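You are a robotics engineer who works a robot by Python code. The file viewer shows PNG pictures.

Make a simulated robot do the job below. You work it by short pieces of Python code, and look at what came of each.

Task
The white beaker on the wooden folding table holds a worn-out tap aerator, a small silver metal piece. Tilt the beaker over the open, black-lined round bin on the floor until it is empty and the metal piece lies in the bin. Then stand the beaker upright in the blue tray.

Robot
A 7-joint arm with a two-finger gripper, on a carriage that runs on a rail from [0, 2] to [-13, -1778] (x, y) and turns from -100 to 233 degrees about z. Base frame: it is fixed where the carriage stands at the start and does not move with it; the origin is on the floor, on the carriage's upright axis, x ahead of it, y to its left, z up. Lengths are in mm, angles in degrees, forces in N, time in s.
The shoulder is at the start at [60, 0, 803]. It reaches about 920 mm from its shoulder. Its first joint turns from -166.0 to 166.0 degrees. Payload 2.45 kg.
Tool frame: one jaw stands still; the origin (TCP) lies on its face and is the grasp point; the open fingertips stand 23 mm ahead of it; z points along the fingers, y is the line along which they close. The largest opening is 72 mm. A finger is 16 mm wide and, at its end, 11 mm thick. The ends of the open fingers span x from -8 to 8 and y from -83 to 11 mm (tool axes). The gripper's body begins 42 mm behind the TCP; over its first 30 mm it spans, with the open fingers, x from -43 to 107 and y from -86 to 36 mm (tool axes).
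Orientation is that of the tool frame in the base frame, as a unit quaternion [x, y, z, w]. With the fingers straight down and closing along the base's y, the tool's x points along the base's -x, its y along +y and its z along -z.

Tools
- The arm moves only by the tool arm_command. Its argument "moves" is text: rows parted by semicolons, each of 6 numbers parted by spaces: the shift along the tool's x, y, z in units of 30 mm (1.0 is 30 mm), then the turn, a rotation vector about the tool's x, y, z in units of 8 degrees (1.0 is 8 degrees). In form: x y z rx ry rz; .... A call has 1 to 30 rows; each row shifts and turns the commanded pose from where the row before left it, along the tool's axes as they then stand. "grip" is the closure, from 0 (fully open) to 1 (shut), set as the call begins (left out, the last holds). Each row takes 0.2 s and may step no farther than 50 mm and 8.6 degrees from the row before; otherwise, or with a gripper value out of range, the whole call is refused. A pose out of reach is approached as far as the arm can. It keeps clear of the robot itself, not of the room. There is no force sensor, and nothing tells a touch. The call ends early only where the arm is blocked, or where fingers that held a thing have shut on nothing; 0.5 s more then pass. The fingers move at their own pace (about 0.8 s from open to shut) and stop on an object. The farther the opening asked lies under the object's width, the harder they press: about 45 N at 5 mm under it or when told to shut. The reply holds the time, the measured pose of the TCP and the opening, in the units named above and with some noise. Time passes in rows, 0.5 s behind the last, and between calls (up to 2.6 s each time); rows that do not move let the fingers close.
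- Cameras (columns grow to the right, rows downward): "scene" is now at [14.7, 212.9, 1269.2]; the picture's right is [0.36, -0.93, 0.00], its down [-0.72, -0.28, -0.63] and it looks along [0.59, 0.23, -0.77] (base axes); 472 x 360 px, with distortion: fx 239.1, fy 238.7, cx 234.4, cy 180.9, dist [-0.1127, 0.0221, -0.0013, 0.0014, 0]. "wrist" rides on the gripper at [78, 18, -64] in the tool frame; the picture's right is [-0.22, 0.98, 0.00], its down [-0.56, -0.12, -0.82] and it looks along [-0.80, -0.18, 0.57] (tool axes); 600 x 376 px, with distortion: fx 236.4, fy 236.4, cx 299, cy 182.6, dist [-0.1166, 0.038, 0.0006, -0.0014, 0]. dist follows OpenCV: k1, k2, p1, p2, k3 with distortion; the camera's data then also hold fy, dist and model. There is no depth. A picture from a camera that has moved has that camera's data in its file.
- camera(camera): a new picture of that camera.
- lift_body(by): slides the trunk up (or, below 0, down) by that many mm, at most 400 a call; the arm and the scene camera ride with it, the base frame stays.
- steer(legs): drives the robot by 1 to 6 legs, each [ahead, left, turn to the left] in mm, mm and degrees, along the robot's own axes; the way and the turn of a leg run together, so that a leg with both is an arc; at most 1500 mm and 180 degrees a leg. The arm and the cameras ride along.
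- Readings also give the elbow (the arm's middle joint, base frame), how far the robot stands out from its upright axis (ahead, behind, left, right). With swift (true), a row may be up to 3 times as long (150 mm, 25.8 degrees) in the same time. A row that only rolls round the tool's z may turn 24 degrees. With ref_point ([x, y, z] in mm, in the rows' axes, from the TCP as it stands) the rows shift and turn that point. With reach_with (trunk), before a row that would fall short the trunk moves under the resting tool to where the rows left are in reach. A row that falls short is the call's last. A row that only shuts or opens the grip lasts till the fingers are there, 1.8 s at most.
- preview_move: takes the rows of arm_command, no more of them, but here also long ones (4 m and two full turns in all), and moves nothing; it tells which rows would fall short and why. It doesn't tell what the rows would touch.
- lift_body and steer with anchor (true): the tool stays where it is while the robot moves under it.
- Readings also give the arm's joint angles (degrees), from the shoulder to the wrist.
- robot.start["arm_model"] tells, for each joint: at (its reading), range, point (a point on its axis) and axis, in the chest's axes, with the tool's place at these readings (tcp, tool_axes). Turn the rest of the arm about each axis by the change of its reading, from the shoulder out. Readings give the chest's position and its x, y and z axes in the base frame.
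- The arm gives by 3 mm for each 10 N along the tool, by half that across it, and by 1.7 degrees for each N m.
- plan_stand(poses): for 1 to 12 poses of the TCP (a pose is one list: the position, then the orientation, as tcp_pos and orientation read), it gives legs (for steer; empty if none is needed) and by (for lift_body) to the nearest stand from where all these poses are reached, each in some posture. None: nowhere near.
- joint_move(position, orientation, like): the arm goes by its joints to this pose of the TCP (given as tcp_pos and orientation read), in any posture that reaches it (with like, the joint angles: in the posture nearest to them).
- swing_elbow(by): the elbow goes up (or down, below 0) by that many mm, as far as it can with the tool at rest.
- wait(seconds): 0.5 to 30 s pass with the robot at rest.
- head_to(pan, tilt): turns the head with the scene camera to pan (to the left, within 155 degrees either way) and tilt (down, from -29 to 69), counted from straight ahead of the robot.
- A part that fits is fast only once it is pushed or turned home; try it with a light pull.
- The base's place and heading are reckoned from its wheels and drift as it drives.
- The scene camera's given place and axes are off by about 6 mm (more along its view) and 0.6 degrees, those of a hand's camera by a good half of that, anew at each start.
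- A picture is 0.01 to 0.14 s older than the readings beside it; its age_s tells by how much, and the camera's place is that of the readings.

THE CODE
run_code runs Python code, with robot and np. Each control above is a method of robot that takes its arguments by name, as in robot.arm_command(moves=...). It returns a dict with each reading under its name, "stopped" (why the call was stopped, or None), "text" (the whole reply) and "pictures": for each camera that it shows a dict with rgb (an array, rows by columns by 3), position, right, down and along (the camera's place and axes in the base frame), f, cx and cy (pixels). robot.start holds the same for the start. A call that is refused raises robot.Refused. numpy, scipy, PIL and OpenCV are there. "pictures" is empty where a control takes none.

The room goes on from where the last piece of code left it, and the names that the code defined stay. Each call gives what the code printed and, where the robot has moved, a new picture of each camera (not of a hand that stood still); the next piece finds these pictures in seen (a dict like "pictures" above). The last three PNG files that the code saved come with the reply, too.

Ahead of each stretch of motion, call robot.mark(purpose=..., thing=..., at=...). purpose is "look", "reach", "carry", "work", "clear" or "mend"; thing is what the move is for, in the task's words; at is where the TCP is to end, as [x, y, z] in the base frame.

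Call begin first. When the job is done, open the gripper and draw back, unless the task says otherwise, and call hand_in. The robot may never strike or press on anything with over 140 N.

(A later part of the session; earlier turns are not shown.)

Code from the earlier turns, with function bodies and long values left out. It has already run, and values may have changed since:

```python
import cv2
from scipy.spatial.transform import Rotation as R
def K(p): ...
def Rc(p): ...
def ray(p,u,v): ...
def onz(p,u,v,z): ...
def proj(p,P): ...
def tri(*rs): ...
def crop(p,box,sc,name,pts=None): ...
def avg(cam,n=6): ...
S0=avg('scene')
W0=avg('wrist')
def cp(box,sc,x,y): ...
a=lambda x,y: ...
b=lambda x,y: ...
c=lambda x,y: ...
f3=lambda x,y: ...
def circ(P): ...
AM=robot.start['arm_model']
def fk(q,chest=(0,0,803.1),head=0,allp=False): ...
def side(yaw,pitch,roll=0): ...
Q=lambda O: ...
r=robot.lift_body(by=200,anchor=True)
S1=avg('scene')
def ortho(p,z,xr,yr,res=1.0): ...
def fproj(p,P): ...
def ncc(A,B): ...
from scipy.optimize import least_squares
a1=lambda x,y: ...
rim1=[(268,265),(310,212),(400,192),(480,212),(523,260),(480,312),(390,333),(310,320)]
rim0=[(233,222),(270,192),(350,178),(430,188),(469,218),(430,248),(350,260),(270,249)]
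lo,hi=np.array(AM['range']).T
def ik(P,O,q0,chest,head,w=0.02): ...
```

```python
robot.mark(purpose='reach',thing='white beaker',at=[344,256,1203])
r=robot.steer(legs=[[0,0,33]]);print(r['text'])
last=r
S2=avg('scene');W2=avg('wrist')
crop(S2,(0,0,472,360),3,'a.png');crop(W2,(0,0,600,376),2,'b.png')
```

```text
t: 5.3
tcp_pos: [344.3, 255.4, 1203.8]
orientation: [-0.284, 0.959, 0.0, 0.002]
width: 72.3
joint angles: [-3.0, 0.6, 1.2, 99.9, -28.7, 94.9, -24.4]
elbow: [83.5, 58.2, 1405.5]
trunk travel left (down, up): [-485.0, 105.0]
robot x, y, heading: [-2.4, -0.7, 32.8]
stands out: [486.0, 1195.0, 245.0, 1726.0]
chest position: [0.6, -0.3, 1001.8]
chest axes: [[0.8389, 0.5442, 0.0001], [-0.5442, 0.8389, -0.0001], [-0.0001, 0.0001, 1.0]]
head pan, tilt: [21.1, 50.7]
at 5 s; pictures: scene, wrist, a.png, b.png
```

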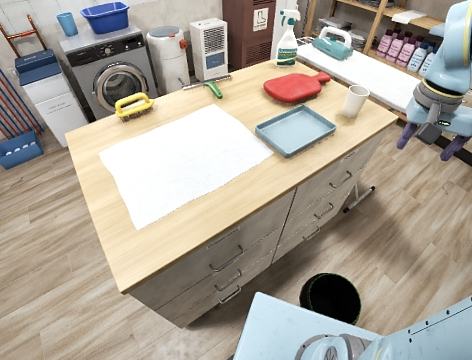

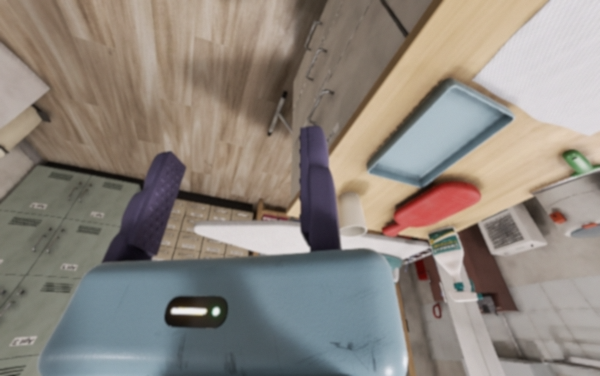

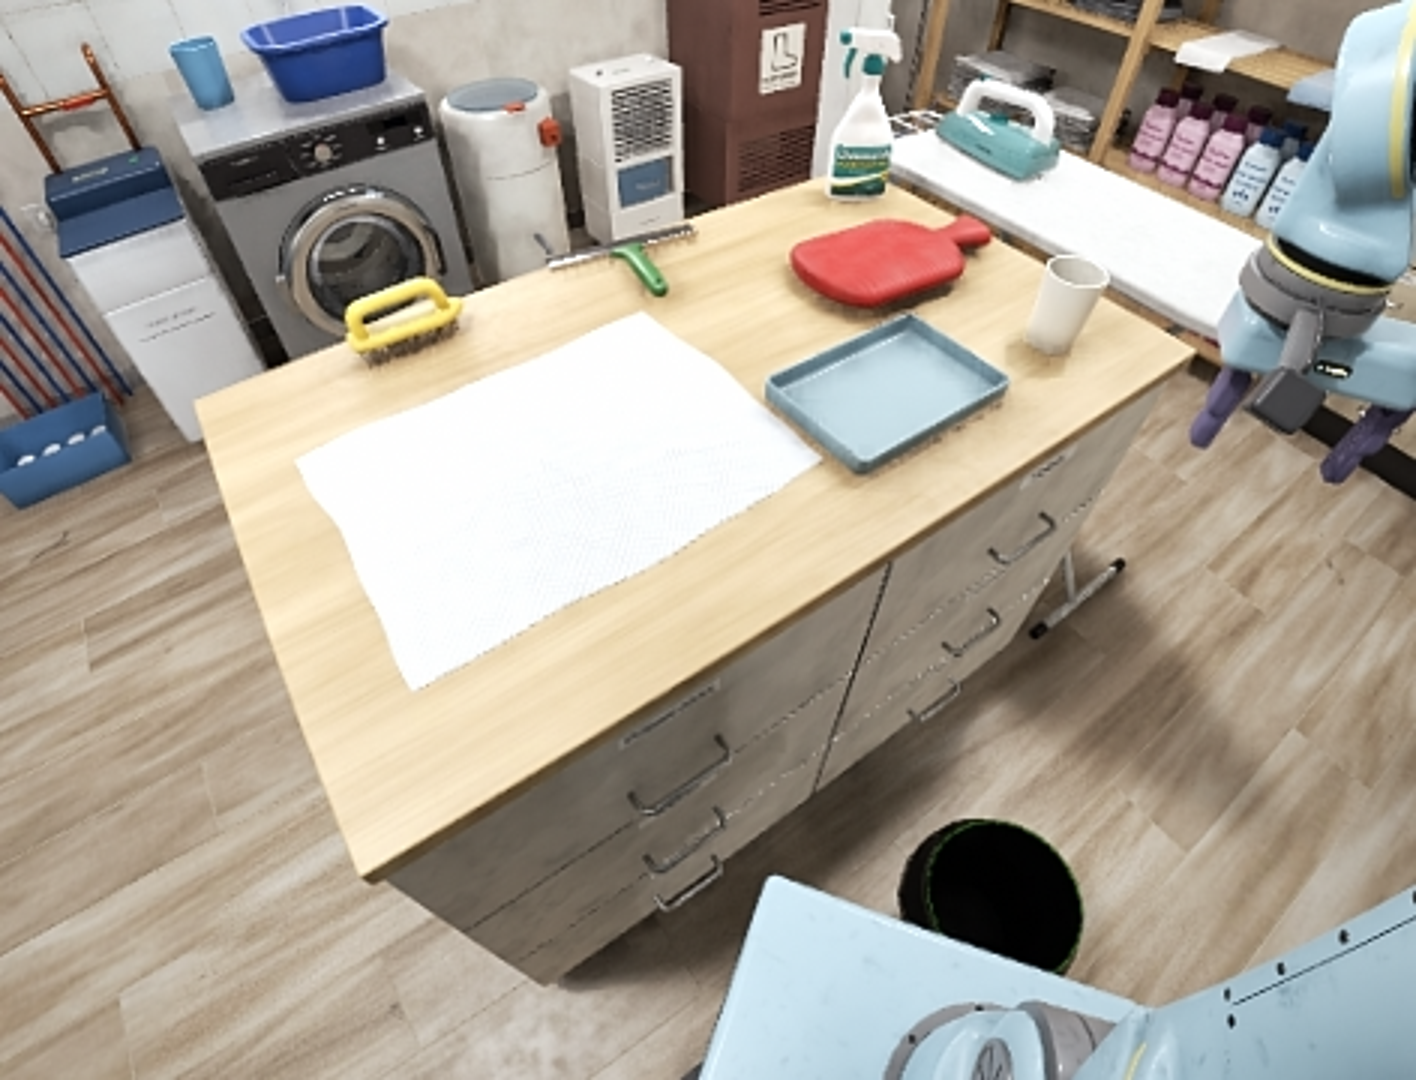

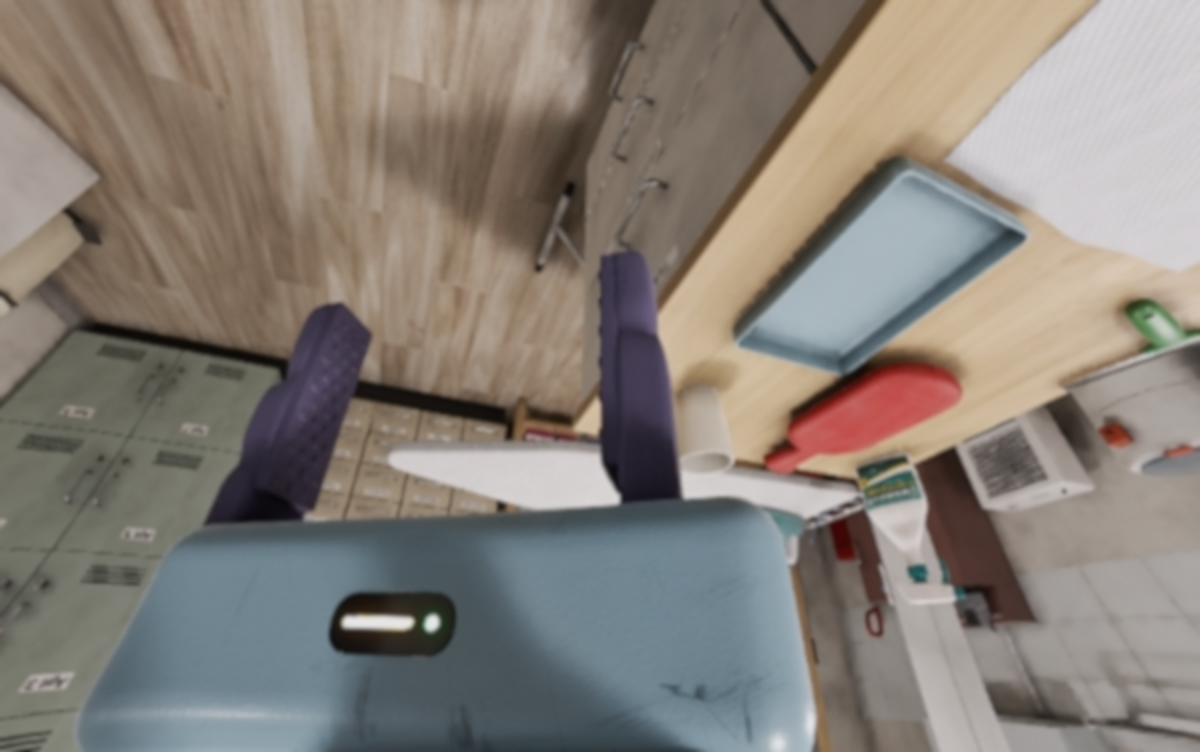

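```python
f2=lambda x,y:cp((0,0),2,x,y)
print('rim c',tri(ray(S0,*a(351,219)),ray(S1,*a1(395,262)),ray(S2,*f3(1078,271)),ray(W2,*f2(705,463))))
for nm,q0,q1,q2,w in [('NR',(484,383),(529,543),(862,459),(900,156)),('FR',(623,230),(636,390),(1008,380),(735,338)),('FL',(477,208),(517,358),(910,315),(843,373)),('NL',(320,337),(391,493),(765,381),(1028,234))]:
    print(nm,tri(ray(S0,*f3(*q0)),ray(S1,*f3(*q1)),ray(S2,*f3(*q2)),ray(W2,*f2(*w))))
print('towel',tri(ray(S0,*f3(431,405)),ray(S1,*f3(486,552)),ray(S2,*f3(821,460)),ray(W2,*f2(946,159))))
def pose(r): return np.array(r['tcp_pos'],float),R.from_quat(r['orientation']).as_matrix()
def torows(P0,O0,path):
    rows=[]
    for P,O in path:
        d=O0.T@(np.array(P)-P0)/30; rv=np.degrees(R.from_matrix(O0.T@O).as_rotvec())/8
        rows.append(' '.join('%.4f'%x for x in np.r_[d,rv]));P0,O0=np.array(P),O
    return '; '.join(rows)
def pol(d,b,z): return np.array([d*np.cos(np.radians(b)),d*np.sin(np.radians(b)),z])
P0,O0=pose(last);chest=np.array(last['chest position']);head=32.97
for sg in (1,-1):
    path=[]
    for t in np.linspace(0,1,25)[1:]:
        path.append((P0+(pol(820,34.5,990)-P0)*t,side(33+1.5*t,90-75*t,sg*180*(1-t))))
    for d,z in [(880,940),(920,925),(945,922),(955,922),(965,922),(975,922)]: path.append((pol(d,34.5,z),side(34.5,15)))
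    print(sg,robot.preview_move(moves=torows(P0,O0,path))['text'])
    q=np.array(last['joint angles'])
    for i,(P,O) in enumerate(path):
        q,e=ik(P,O,q,chest,head)
        if i%3==2 or i>23: print(i,q.round(),round(e,1))
```

```text
rim c (array([795.5 , 584.9 , 998.55]), [0.8959822507912003, 2.5628706096094036, 3.0848168523143973, 4.8400538189316356])
NR (array([373.83, 541.04, 915.43]), [2.7545494563527764, 1.370701374944859, 7.329465692797148, 7.673806122299886])
FR (array([625.  , 537.2 , 922.58]), [4.395281943609754, 1.035016707359545, 5.598058567824733, 4.274820517668203])
FL (array([632.7 , 713.83, 920.46]), [1.6366173103465285, 5.088494151288717, 4.444289223930697, 2.416516575738864])
NL (array([379.52, 718.98, 916.57]), [3.071251847634547, 1.9269680634451083, 4.618917552331916, 0.9220785979341134])
towel (array([363.08, 594.36, 888.49]), [1.634833302490972, 2.6864047202203953, 3.7843284384214826, 1.805808577632371])
1 would fall short: row 30 (row 30: the arm is stretched; short by 9.0 mm and 0.0 degrees; no clear posture reaches the last pose from here; with reach_with the robot looks for a place from which the rows are in reach)
2 [ -2.   4.   2. 101. -23.  77. -40.] 0.0
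5 [ -1.   7.   3. 103. -18.  60. -56.] 0.0
8 [  2.  12.   6. 104. -16.  42. -72.] 0.0
11 [  5.  17.   9. 104. -19.  25. -84.] 0.0
14 [  1.  24.   5. 103. -28.   8. -89.] 0.0
17 [-12.  32. -14. 100. -29. -10. -96.] 0.0
20 [ -21.   43.  -30.   95.  -20.  -27. -109.] 0.0
23 [ -26.   56.  -42.   87.   -7.  -40. -123.] 0.0
24 [ -21.   67.  -40.   70.   -8.  -33. -122.] 0.0
25 [ -16.   73.  -38.   55.  -14.  -25. -120.] 0.0
26 [ -12.   77.  -33.   42.  -23.  -16. -118.] 0.0
27 [  -9.   79.  -28.   35.  -31.  -11. -117.] 0.0
28 [  -3.   82.   -7.   24.  -47.   -2. -124.] 0.1
29 [   0.   88.   21.   12.  -48.    7. -157.] 5.8
-1 would fall short: row 30 (row 30: the arm is stretched; short by 7.0 mm and 0.0 degrees; no clear posture reaches the last pose from here; with reach_with the robot looks for a place from which the rows are in reach)
2 [ -4.   4.   0. 101. -22.  77.   5.] 0.0
5 [ -5.   7.  -1. 103. -17.  60.  33.] 0.0
8 [ -7.  12.  -5. 104. -11.  42.  59.] 0.0
11 [-10.  17.  -9. 104.  -1.  24.  82.] 0.0
14 [ -9.  24.  -8. 103.  14.   8.  97.] 0.0
17 [  2.  31.   6. 100.  26. -10. 113.] 0.0
20 [ 12.  41.  21.  95.  29. -26. 132.] 0.0
23 [ 18.  53.  34.  87.  25. -39. 151.] 0.0
24 [ 14.  65.  32.  70.  23. -32. 148.] 0.0
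25 [  9.  71.  28.  55.  23. -23. 144.] 0.0
26 [  5.  75.  23.  42.  26. -15. 141.] 0.0
27 [  3.  78.  17.  35.  29. -10. 139.] 0.0
28 [ -1.  82.   3.  24.  35.  -2. 143.] 0.0
29 [ -3.  87. -16.  12.  32.   7. 161.] 5.8
at 5 s; pictures: scene, wrist
```

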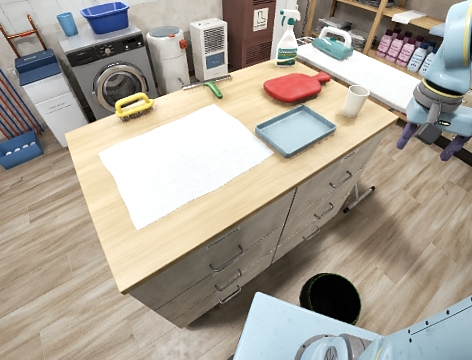

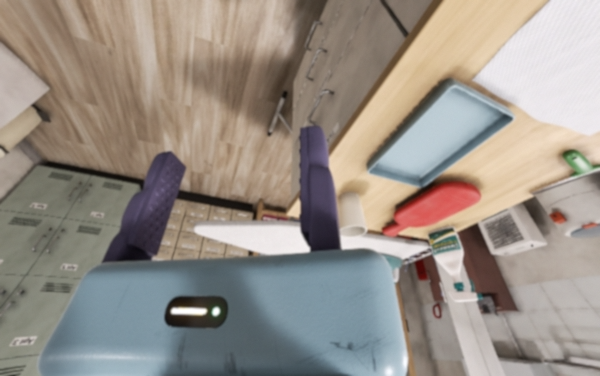

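```python
def interp(A,B,n):
    (Pa,Oa),(Pb,Ob)=A,B;rv=R.from_matrix(Oa.T@Ob).as_rotvec()
    return [(Pa+(Pb-Pa)*t,Oa@R.from_rotvec(rv*t).as_matrix()) for t in np.linspace(0,1,n+1)[1:]]
for sg in (1,-1):
    path=[]
    for t in np.linspace(0,1,7)[1:]:
        path.append((P0+(pol(820,34.5,990)-P0)*t,side(33+1.5*t,90-78*t,sg*180*(1-t))))
    path+=[(pol(962,34.5,925),side(34.5,12)),(pol(900,33,1000),side(33,12)),(pol(640,20,960),side(20,12)),(pol(520,15,620),side(15,20)),(pol(440,15,440),side(15,35,sg*30)),(pol(430,15,440),side(15,35,sg*90)),(pol(440,15,440),side(15,30,sg*150)),(pol(480,15,560),side(15,25,sg*70)),(pol(540,20,800),side(20,12)),(pol(600,30,1020),side(30,12)),(pol(790,48,1000),side(48,12)),(pol(790,48,930),side(48,12))]
    print(sg,robot.preview_move(moves=torows(P0,O0,path))['text'])
    q=np.array(last['joint angles']);prev=(P0,O0)
    for i,po in enumerate(path):
        for P,O in interp(prev,po,5): q,e=ik(P,O,q,chest,head)
        prev=po
        if i>4: print(i,q.round(),round(e,1),fk(q,chest,head,True)[2][3].round())
```

```text
1 every row is in reach
5 [ -28.   59.  -46.   88.   -3.  -45. -120.] 0.0 [ 248.  336. 1190.]
6 [ -10.   82.  -36.   30.  -25.  -12. -113.] 0.0 [ 365.  291. 1026.]
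7 [ -18.   65.  -42.   63.  -15.  -29. -116.] 0.0 [ 309.  313. 1147.]
8 [ -22.   50.  -49.  126.   13.  -77. -120.] 0.0 [ 261.  283. 1245.]
9 [  -7.   93.  -24.  121.   52. -115. -108.] 0.0 [373. 277. 948.]
10 [   2.  110.  -13.  104.   42. -104.  -96.] 0.0 [371. 213. 826.]
11 [  25.  109.    1.  105.   29. -107.  -61.] 0.0 [419.  85. 835.]
12 [  46.  113.   15.  102.   12. -104.  -26.] 0.0 [402. -41. 808.]
13 [  23.   95.    1.  118.   37. -121.  -72.] 0.0 [446. 102. 930.]
14 [  -4.   66.  -21.  137.   45. -120. -118.] 0.0 [ 365.  256. 1136.]
15 [ -25.   31.  -35.  133.   12.  -69. -141.] 0.0 [ 193.  220. 1335.]
16 [ -34.   48.  -27.   94.    5.  -44. -144.] 0.0 [ 194.  326. 1246.]
17 [ -33.   56.  -26.   94.   12.  -52. -143.] 0.0 [ 209.  350. 1203.]
-1 every row is in reach
5 [ 21.  56.  38.  88.  24. -44. 151.] 0.0 [ 390.  129. 1207.]
6 [  4.  81.  23.  30.  26. -11. 137.] 0.0 [ 397.  245. 1033.]
7 [ 14.  62.  30.  63.  24. -26. 144.] 0.0 [ 398.  174. 1162.]
8 [ 45.  45.  40. 126.  25. -74. 172.] 0.0 [ 358.  -10. 1267.]
9 [  54.   95.   28.  121.   13. -107.  172.] 0.0 [431. -97. 932.]
10 [  41.  110.   12.  104.   16. -101.  158.] 0.0 [418.  -9. 828.]
11 [  20.  109.   -1.  105.   32. -108.  124.] 0.0 [414. 112. 835.]
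12 [   1.  113.  -13.  102.   48. -110.   88.] 0.0 [359. 218. 810.]
13 [  31.   95.    7.  118.   31. -119.  137.] 0.0 [451.  50. 927.]
14 [  52.   75.   40.  137.   23. -112.  172.] 0.0 [ 437.  -77. 1076.]
15 [ 48.  41.  59. 133.  33. -73. 161.] 0.0 [ 332.  -11. 1294.]
16 [ 15.  58.  53.  94.  31. -51. 140.] 0.0 [ 380.  172. 1198.]
17 [ 15.  66.  52.  94.  25. -57. 143.] 0.0 [ 402.  181. 1146.]
at 5 s; pictures: scene, wrist
```

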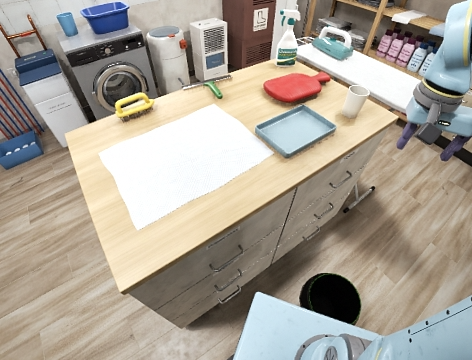

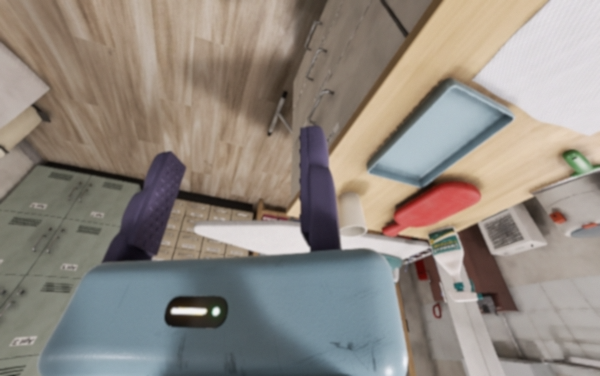

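```python
def ease(n,k=2):
    v=np.ones(n)
    for i in range(k): v[i]=v[n-1-i]=min(v[i],(i+1)/(k+1))
    return np.cumsum(v)/v.sum()
cmd=pose(last)
def go(path,show=True,**kw):
    global cmd,last
    r=robot.arm_command(moves=torows(*cmd,path),**kw);last=r
    cmd=path[-1]
    if show: print(r['text'])
    P,O=pose(r);print('stopped',r['stopped'],'err',P-cmd[0],np.degrees(R.from_matrix(cmd[1].T@O).as_rotvec()))
    return r
T=pol(840,34.5,985)
path=[(P0+(T-P0)*t,side(33+1.5*t,90-78*t,180*(1-t))) for t in ease(26)]
robot.mark(purpose='reach',thing='white beaker',at=T.round().tolist())
r=go(path,grip=0)
S3=avg('scene');W3=avg('wrist');L3=last
crop(S3,(236,40,472,220),6,'a.png');crop(W3,(0,0,600,376),2,'b.png')
```

```text
t: 10.9
tcp_pos: [691.0, 476.0, 987.0]
orientation: [0.742, 0.229, 0.601, -0.186]
width: 72.3
joint angles: [-27.1, 61.2, -46.8, 82.2, -4.0, -41.7, -118.2]
elbow: [257.0, 337.7, 1172.9]
joints allow a turn about the tool's z of: [360.0, -160.0]
trunk travel left (down, up): [-485.0, 105.0]
robot x, y, heading: [-2.4, -0.7, 32.8]
stands out: [864.0, 1195.0, 245.0, 1727.0]
chest position: [-0.2, -0.5, 1001.8]
chest axes: [[0.839, 0.5441, 0.0002], [-0.5441, 0.839, 0.0], [-0.0001, -0.0001, 1.0]]
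head pan, tilt: [21.1, 50.7]
stopped None err [-1.27  0.22  2.  ] [-0.15  0.03  0.08]
at 11 s; pictures: scene, wrist, a.png, b.png
```

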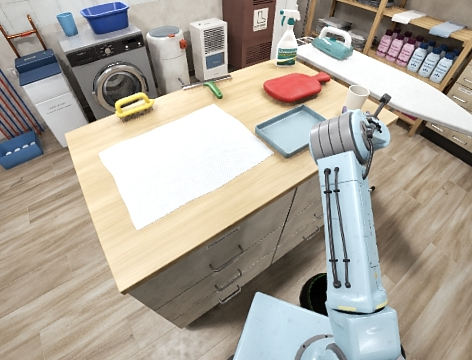

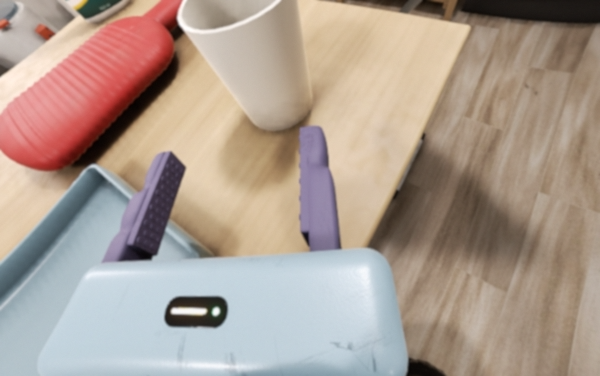

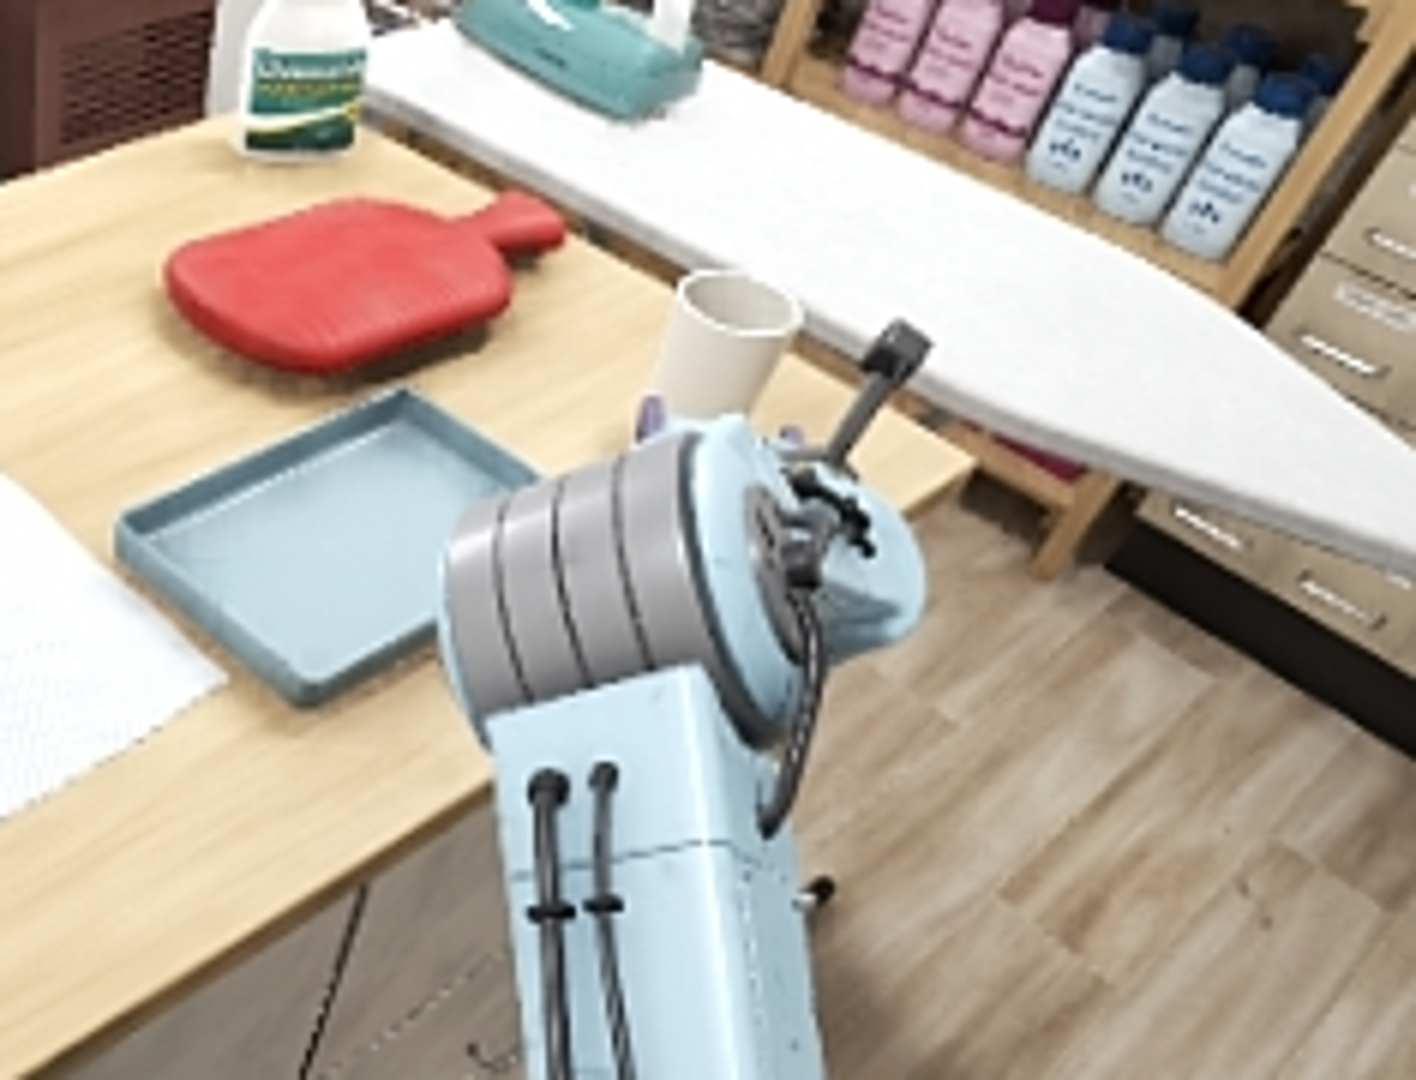

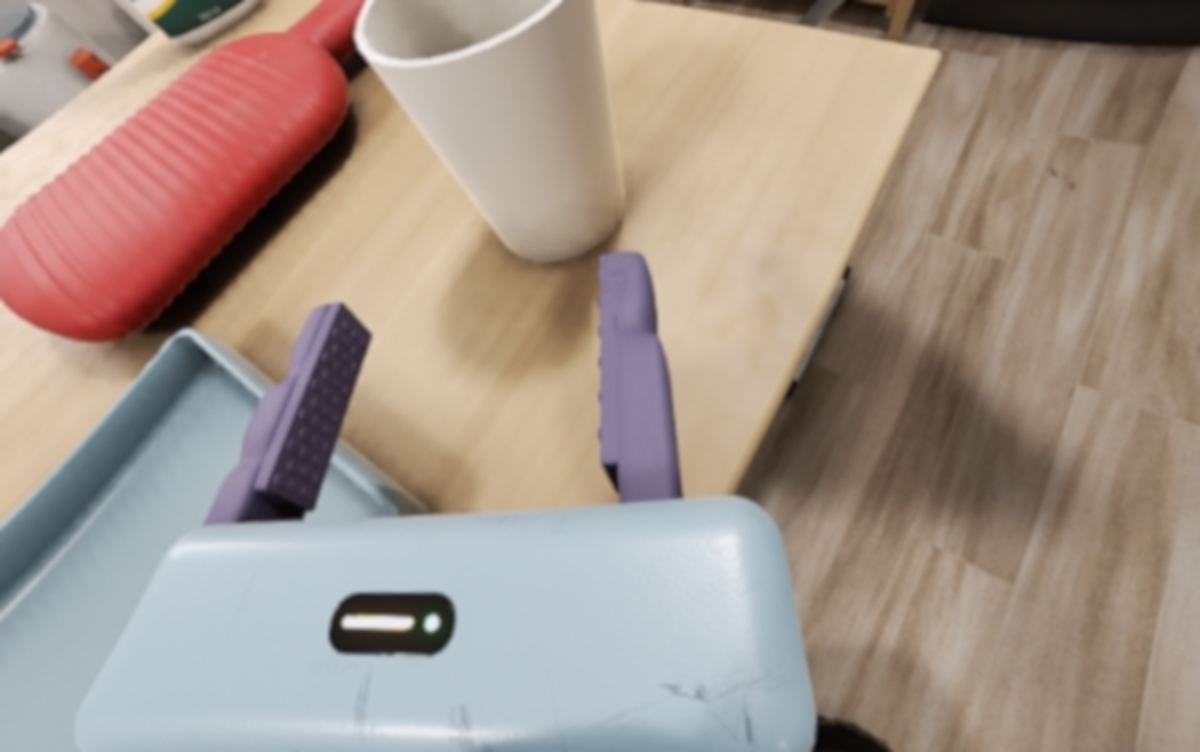

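```python
P3,O3=pose(L3)
fp=[(8,0,23),(-8,0,23),(8,11,23),(8,-72.3,23),(-8,-72.3,23),(8,-83,23),(8,0,0),(-8,0,0),(8,-72.3,0),(-8,-72.3,0),(8,0,-23),(-8,0,-23),(8,-72.3,-23),(-8,-72.3,-23)]
crop(W3,(100,110,360,280),5,'a.png',proj(W3,[P3+O3@np.array(v) for v in fp]))
crop(W3,(165,0,335,145),8,'b.png')
print('corner',tri(ray(W3,*f2(941,50)),ray(W0,*b(497,893))),tri(ray(W3,*f2(941,50)),ray(S0,*a(868,412))),tri(ray(W3,*f2(941,50)),ray(W2,*f2(571,425))))
print('tray FL',tri(ray(W3,*f2(186,328)),ray(W2,*f2(843,373))))
for z in (885,890,895): print(z,circ([onz(W3,*f2(*q),z) for q in [(503,243),(520,257),(550,264),(580,256),(605,240),(622,218)]]))
for z in (995,1000,1005): print(z,circ([onz(W3,*f2(*q),z) for q in [(363,5),(354,35),(368,59),(405,68),(460,59),(520,33),(563,2)]]))
```

```text
corner (array([962.35, 438.02, 888.33]), [4.072054570997082, 4.072054570997483]) (array([929.26, 437.15, 905.61]), [1.0574059881926938, 1.0574059881928213]) (array([969.53, 437.63, 881.75]), [2.4930821061235995, 2.4930821061233646])
tray FL (array([622.8 , 698.97, 930.  ]), [2.905775544482224, 2.9057755444823483])
885 (array([780.1, 581.4]), np.float64(36.2), np.float64(0.26))
890 (array([777. , 577.5]), np.float64(35.2), np.float64(0.25))
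895 (array([773.9, 573.7]), np.float64(34.3), np.float64(0.25))
995 (array([788.6, 589.2]), np.float64(46.1), np.float64(0.06))
1000 (array([780.8, 579.5]), np.float64(43.2), np.float64(0.06))
1005 (array([772.9, 569.9]), np.float64(40.3), np.float64(0.05))
at 11 s; pictures: a.png, b.png
```

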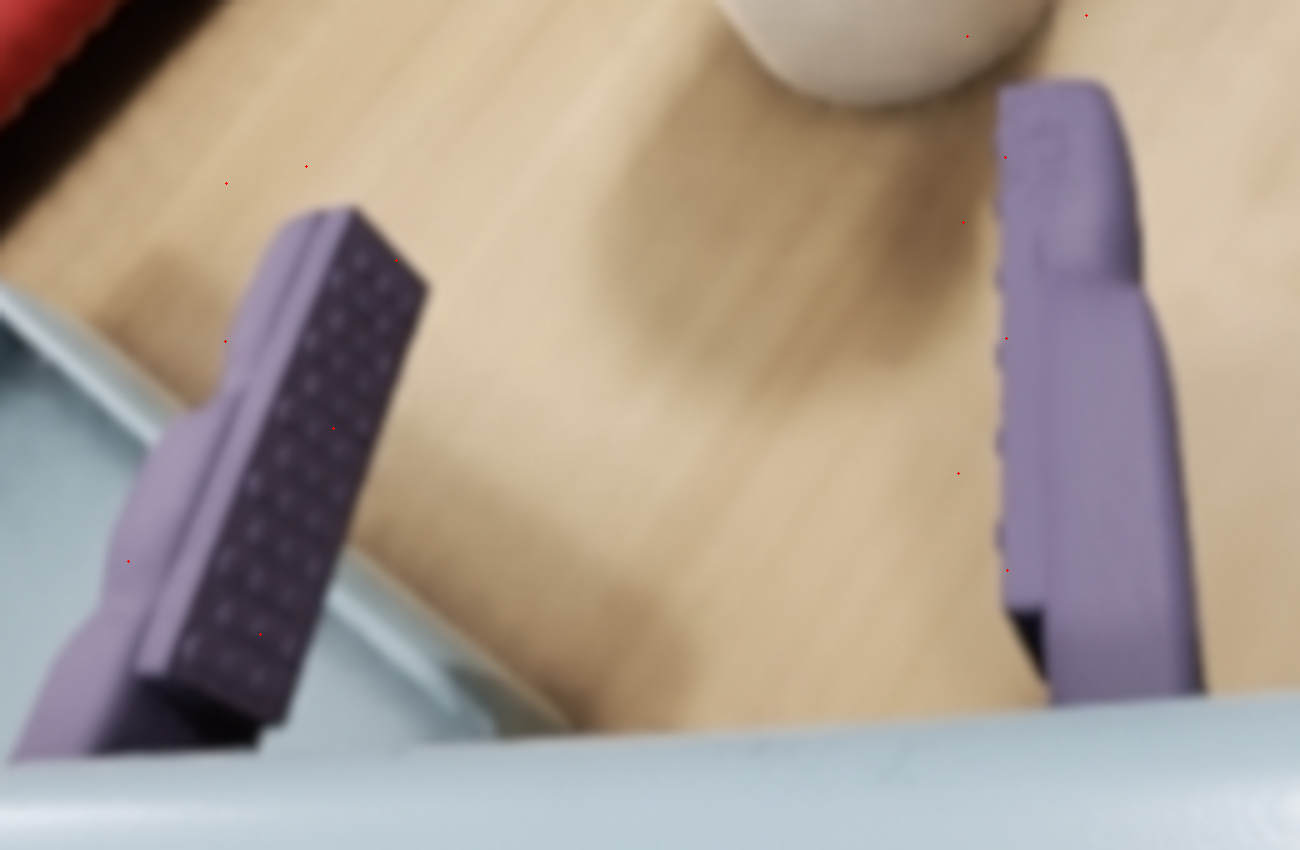

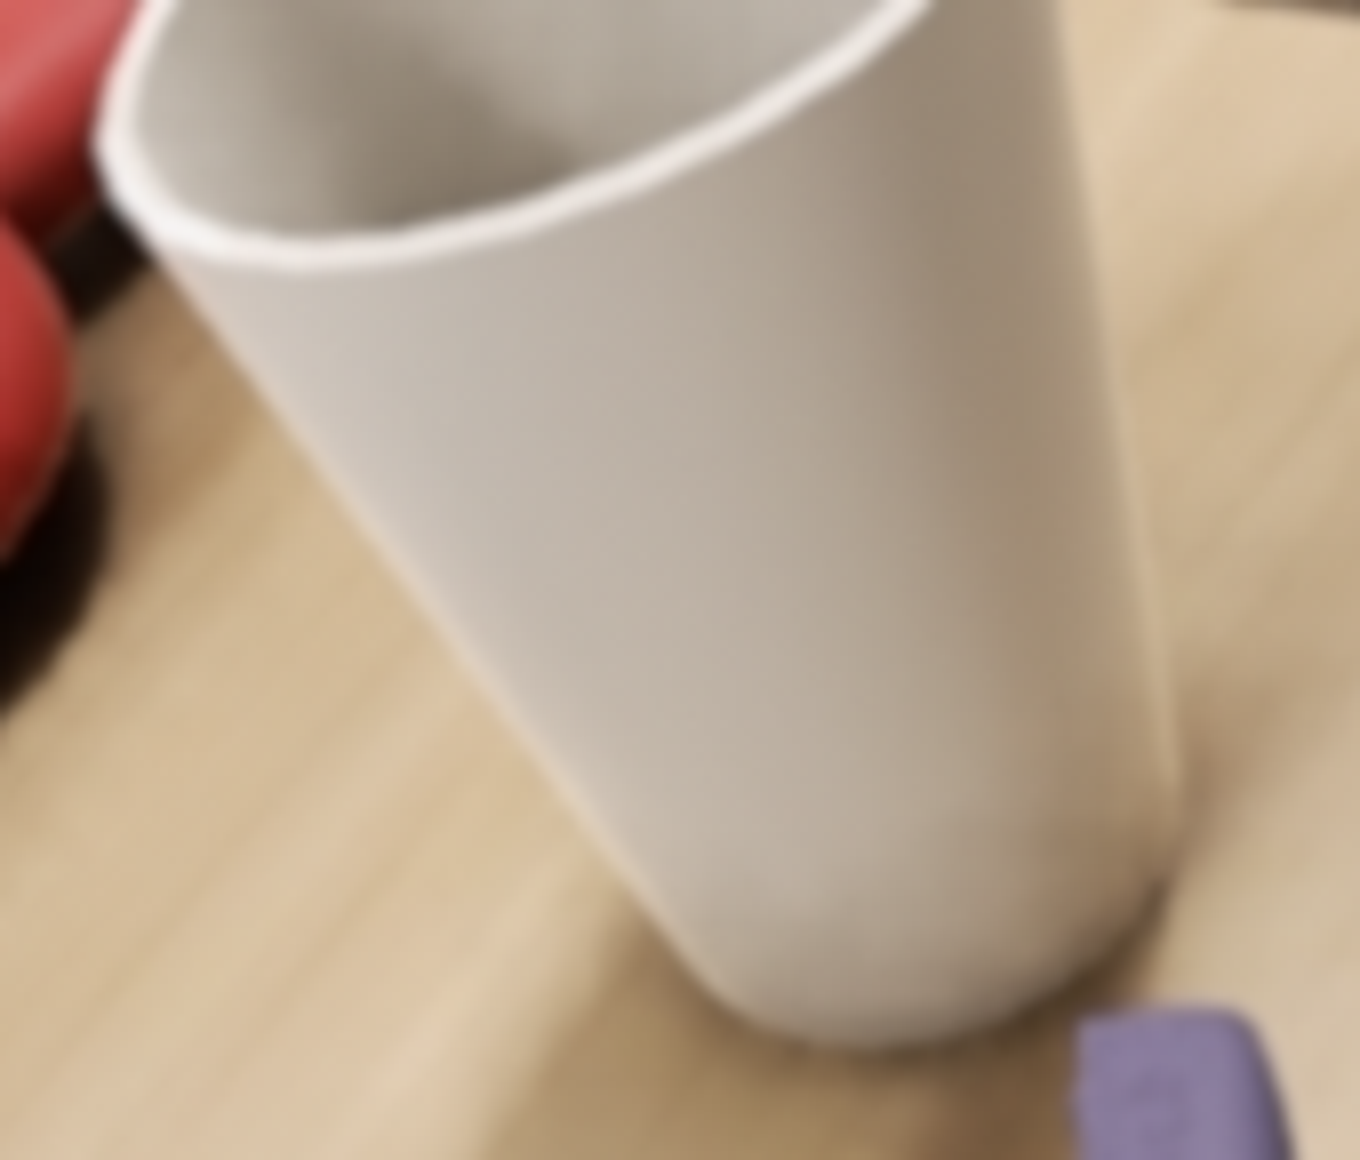

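```python
fa=lambda x,y:cp((100,110),5,x,y)
def corr(p,x):
    q=dict(p);Rm=Rc(p);u,_,vt=np.linalg.svd(Rm);Rm=u@vt
    q['position']=p['position']+Rm@x[:3];Rn=Rm@R.from_rotvec(np.radians(x[3:6])).as_matrix()
    q['right'],q['down'],q['along']=Rn.T;return q
fobs=np.array([fa(1000,90),fa(355,205),fa(431,288),fa(1005,610),fa(165,675),fa(286,722)])
def fres(x):
    zr,hw,zt=x[6:9]
    pts=[(hw,0,zt),(hw,-72.3,zt),(-hw,-72.3,zt),(hw,0,zr),(hw,-72.3,zr),(-hw,-72.3,zr)]
    return np.r_[((fproj(corr(W3,x),np.array([P3+O3@np.array(v) for v in pts]))-fobs)/0.5).ravel(),x[:3]/4,x[3:6]/0.35,(hw-8)/.4,(zt-23)/.4]
s=least_squares(fres,np.r_[np.zeros(6),-23,8,23]);xw=s.x;print(xw,s.fun)
print('cam in tool',O3.T@(W3['position']-P3),O3.T@(corr(W3,xw)['position']-P3))
W3c=corr(W3,xw)
fb=lambda x,y:cp((165,0),8,x,y)
base3=[fb(*q) for q in [(730,1010),(790,1040),(870,1050),(950,1038),(1030,1003),(1110,945),(1160,880)]]
rim3=[fb(*q) for q in [(135,0),(100,90),(93,150),(125,215),(200,262),(310,275),(450,252),(600,203),(750,135),(860,68),(932,5)]]
for z in (888,892,896,900): print(z,circ([onz(W3c,*q,z) for q in base3]))
for z in (998,1001,1004): print(z,circ([onz(W3c,*q,z) for q in rim3]))
print('corner',tri(ray(W3c,*f2(941,50)),ray(corr(W0,xw),*b(497,893))),tri(ray(W3c,*f2(941,50)),ray(corr(W2,xw),*f2(571,425))))
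im=W3['rgb'];ch=(im[...,2]/(im[...,0]+1));ch=np.clip((ch-0.6)/0.35,0,1)*255
crop(np.dstack([ch]*3),(165,0,335,145),8,'b.png')
```

```text
[ -3.15  -3.77  -3.7   -0.1    0.08  -0.12 -29.78   7.35  22.99] [ 0.79 -0.41 -0.52  0.31  0.   -0.13 -0.68 -0.12  0.68 -1.51 -0.22  2.03 -0.79 -0.94 -0.93 -0.28  0.24 -0.34 -1.62 -0.02]
cam in tool [ 76.49  18.08 -63.56] [ 82.25  16.13 -62.59]
888 (array([782.5, 586.5]), np.float64(37.0), np.float64(0.16))
892 (array([780. , 583.5]), np.float64(36.2), np.float64(0.16))
896 (array([777.5, 580.4]), np.float64(35.4), np.float64(0.16))
900 (array([775.1, 577.3]), np.float64(34.7), np.float64(0.15))
998 (array([792.5, 596.5]), np.float64(47.5), np.float64(0.3))
1001 (array([787.8, 590.8]), np.float64(45.8), np.float64(0.29))
1004 (array([783.1, 585. ]), np.float64(44.0), np.float64(0.28))
corner (array([965.02, 441.09, 887.42]), [0.16383378034717744, 0.16383378034748688]) (array([992.2 , 441.35, 870.37]), [0.1357370432651152, 0.135737043265146])
at 11 s; pictures: b.png
```

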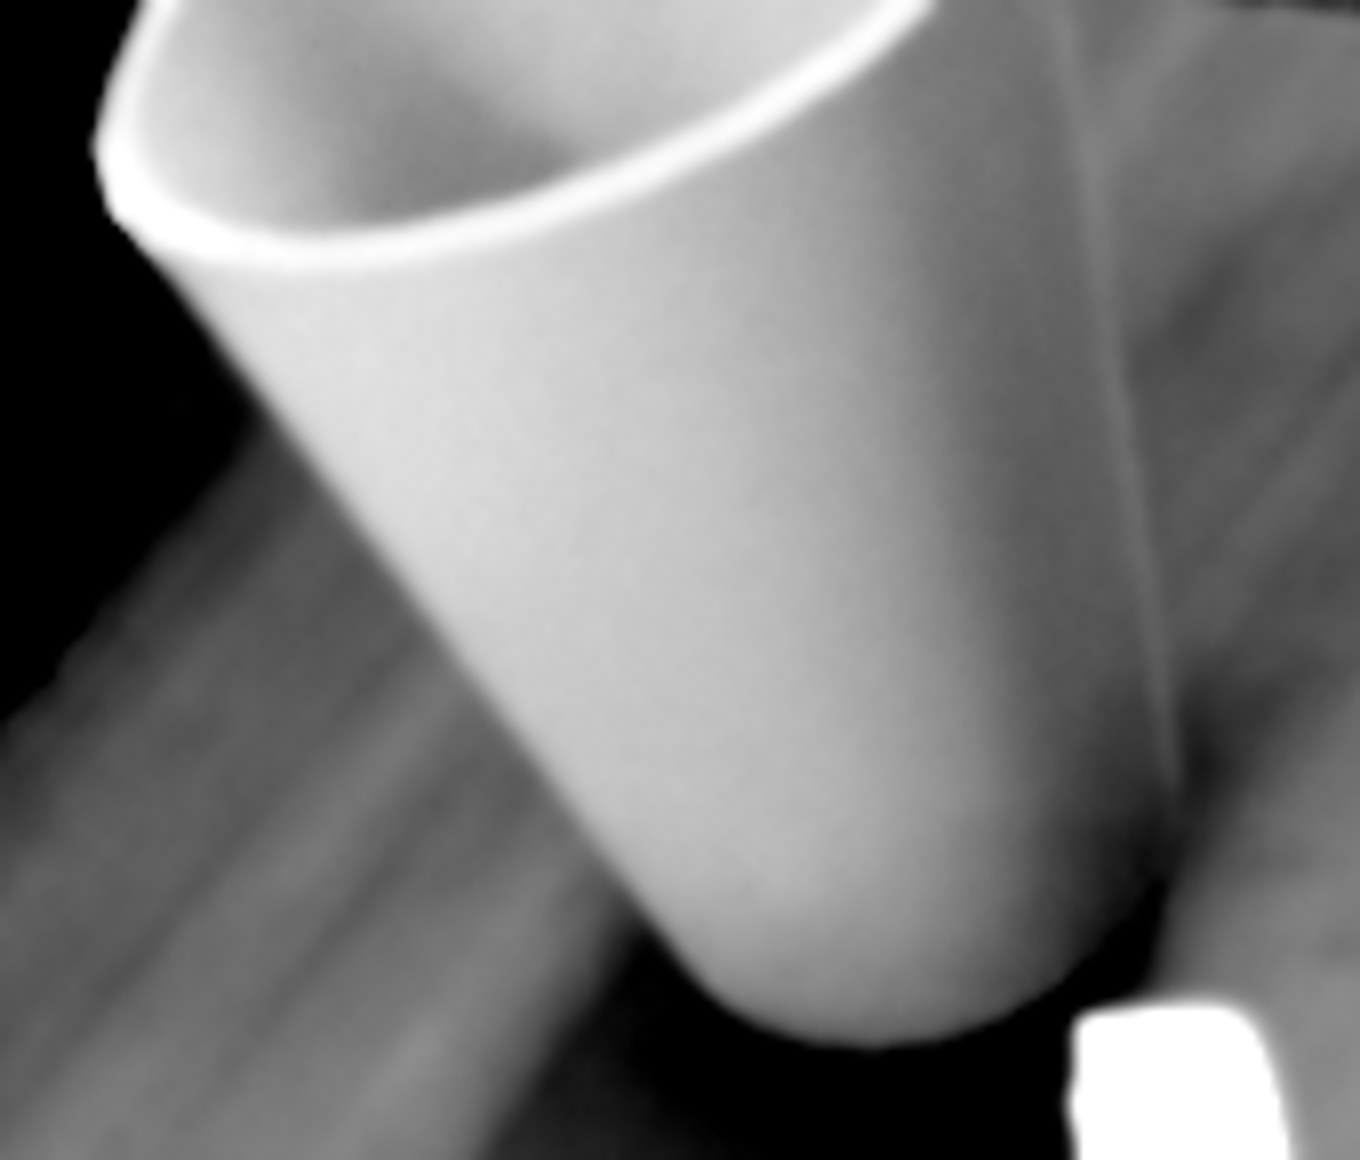

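```python
Ls=[fb(*q) for q in [(170,280),(262,400),(375,555),(500,720),(610,868),(690,970)]]
Rs=[fb(*q) for q in [(1062,10),(1098,200),(1132,450),(1162,650),(1182,790)]]
def tang(p,q,C):
    o,d=ray(p,*q);h=d[:2]/np.linalg.norm(d[:2]);t=(C-o[:2])@h/np.linalg.norm(d[:2]);P=o+d*t
    v=C-o[:2]
    return P[2],h[0]*v[1]-h[1]*v[0]
def conefit(p,Ls,Rs,D):
    def f(x):
        C=pol(D,x[0],0)[:2];return [abs(tang(p,q,C)[1])-(x[1]+x[2]*(tang(p,q,C)[0]-890)) for q in Ls+Rs]
    s=least_squares(f,[36.7,35,.06]);C=pol(D,s.x[0],0)[:2]
    print(D,C,s.x[:2],round(s.x[2],4),s.fun,[np.round(tang(p,q,C),1).tolist() for q in Ls+Rs])
for D in (968,974,980): conefit(W3c,Ls,Rs,D)
```

```text
968 [776.2 578.4] [36.69 34.45] 0.0556 [-0.29 -0.34  0.03  0.09  0.36  0.15  0.06  0.55 -0.   -0.18 -0.42] [[1000.4, -40.3], [987.9, -39.6], [969.4, -38.9], [945.5, -37.6], [919.5, -36.4], [897.7, -35.0], [990.2, 40.1], [972.6, 39.6], [944.3, 37.5], [915.8, 35.7], [891.6, 34.1]]
974 [780.07 583.24] [36.78 36.  ] 0.0556 [-0.3  -0.35  0.03  0.1   0.37  0.15  0.06  0.57 -0.   -0.19 -0.44] [[997.6, -41.7], [984.7, -40.9], [965.6, -40.2], [940.8, -38.9], [914.0, -37.7], [891.4, -36.2], [987.1, 41.5], [968.9, 41.0], [939.6, 38.8], [910.1, 36.9], [885.1, 35.3]]
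980 [783.94 588.08] [36.88 37.55] 0.0556 [-0.31 -0.36  0.03  0.1   0.38  0.16  0.06  0.59 -0.   -0.2  -0.45] [[994.9, -43.1], [981.5, -42.3], [961.8, -41.6], [936.2, -40.2], [908.4, -39.0], [885.1, -37.4], [983.9, 42.8], [965.2, 42.3], [935.0, 40.0], [904.5, 38.2], [878.6, 36.5]]
at 11 s; pictures: none, as the robot has not moved
```

```python
C=np.array([779,581.5,0]);ZT=890
def hv(y): return np.array([np.cos(np.radians(y)),np.sin(np.radians(y)),0])
def rv_(y): return np.array([np.sin(np.radians(y)),-np.cos(np.radians(y)),0])
UP=np.array([0,0,1.])
T=C-hv(38)*(34+40)+rv_(38)*36+UP*(ZT+25+20)
robot.mark(purpose='reach',thing='white beaker',at=T.round().tolist())
Pa=cmd[0]
r=go([(Pa+(T-Pa)*t,side(34.5+3.5*t,12+10*t)) for t in ease(5,1)])
S4=avg('scene');W4=avg('wrist');L4=last
crop(W4,(0,0,600,376),2,'b.png')
```

```text
t: 12.4
tcp_pos: [744.3, 507.9, 936.2]
orientation: [0.784, 0.272, 0.528, -0.182]
width: 72.3
joint angles: [-14.8, 67.5, -33.7, 59.4, -37.9, -25.0, -104.0]
elbow: [326.3, 304.8, 1126.8]
joints allow a turn about the tool's z of: [360.0, -160.0]
trunk travel left (down, up): [-485.0, 105.0]
robot x, y, heading: [-2.4, -0.7, 32.8]
stands out: [926.0, 1195.0, 245.0, 1727.0]
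chest position: [-0.2, -0.3, 1001.8]
chest axes: [[0.839, 0.5442, 0.0], [-0.5442, 0.839, -0.0001], [-0.0001, 0.0001, 1.0]]
head pan, tilt: [21.1, 50.7]
stopped None err [1.45 0.33 1.2 ] [ 0.14 -0.12 -0.17]
at 12 s; pictures: scene, wrist, b.png
```

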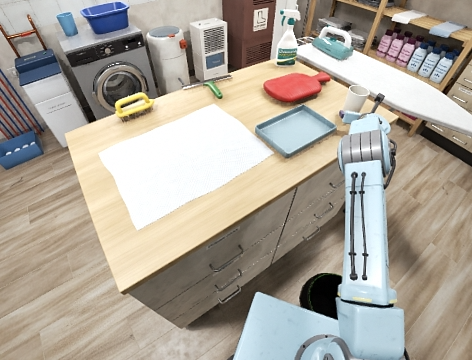

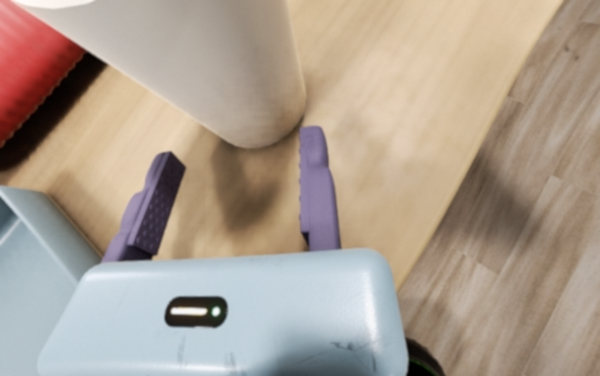

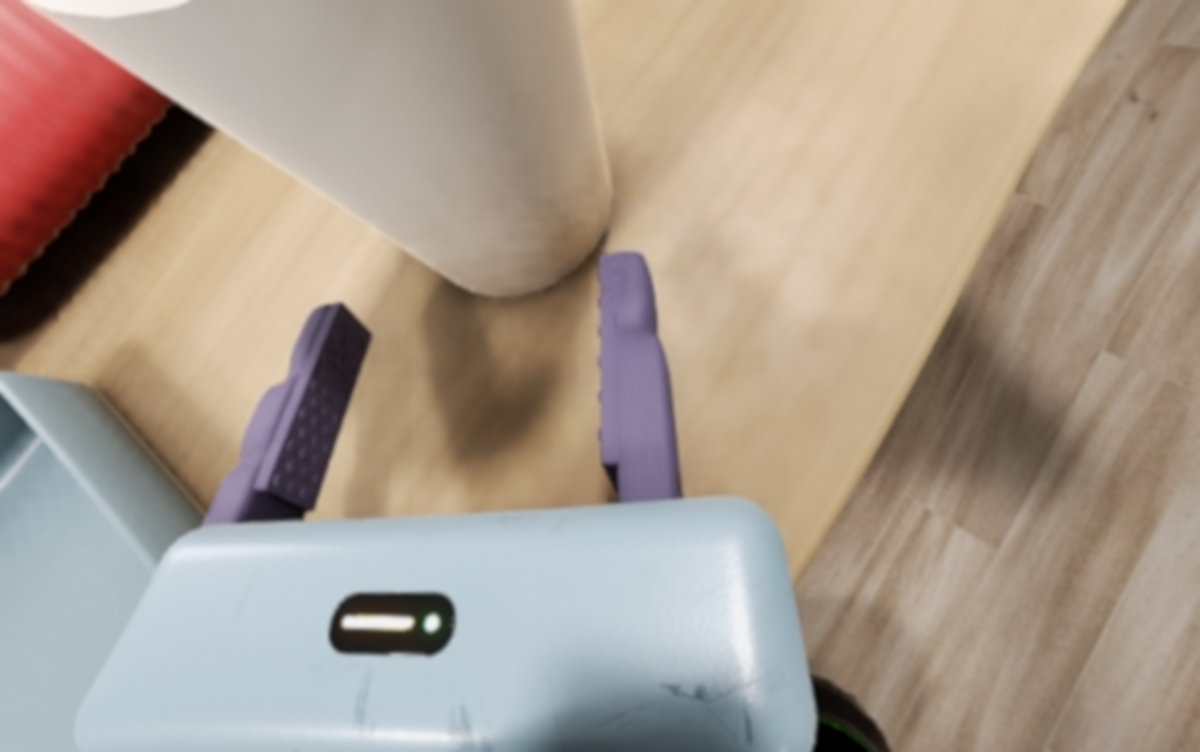

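```python
W4c=corr(W4,xw)
im=W4['rgb'];ch=(im[...,2]/(im[...,0]+1));ch=np.clip((ch-0.55)/0.4,0,1)*255
crop(np.dstack([ch]*3),(0,0,330,165),4,'b.png');crop(W4,(170,40,330,165),8,'a.png')
from scipy.ndimage import gaussian_filter as gf
def hp(A):
    A=A.mean(2);return (gf(A,1.0)-gf(A,5))[...,None]
for xr,yr in [((790,860),(455,525)),((830,890),(470,560)),((670,720),(600,650))]:
    res=[(round(float(ncc(hp(ortho(W3c,z,xr,yr)),hp(ortho(W4c,z,xr,yr)))),3),z) for z in range(876,904,2)]
    print(res)
```

```text
[(-0.361, 876), (-0.322, 878), (-0.262, 880), (-0.193, 882), (-0.116, 884), (-0.029, 886), (0.069, 888), (0.175, 890), (0.282, 892), (0.386, 894), (0.485, 896), (0.579, 898), (0.661, 900), (0.725, 902)]
[(-0.25, 876), (-0.224, 878), (-0.179, 880), (-0.12, 882), (-0.051, 884), (0.039, 886), (0.147, 888), (0.268, 890), (0.405, 892), (0.251, 894), (0.073, 896), (0.056, 898), (0.058, 900), (0.064, 902)]
[(-0.161, 876), (-0.143, 878), (-0.102, 880), (-0.077, 882), (-0.059, 884), (-0.041, 886), (-0.03, 888), (-0.024, 890), (-0.022, 892), (-0.022, 894), (-0.021, 896), (-0.018, 898), (-0.014, 900), (-0.007, 902)]
at 12 s; pictures: b.png, a.png
```

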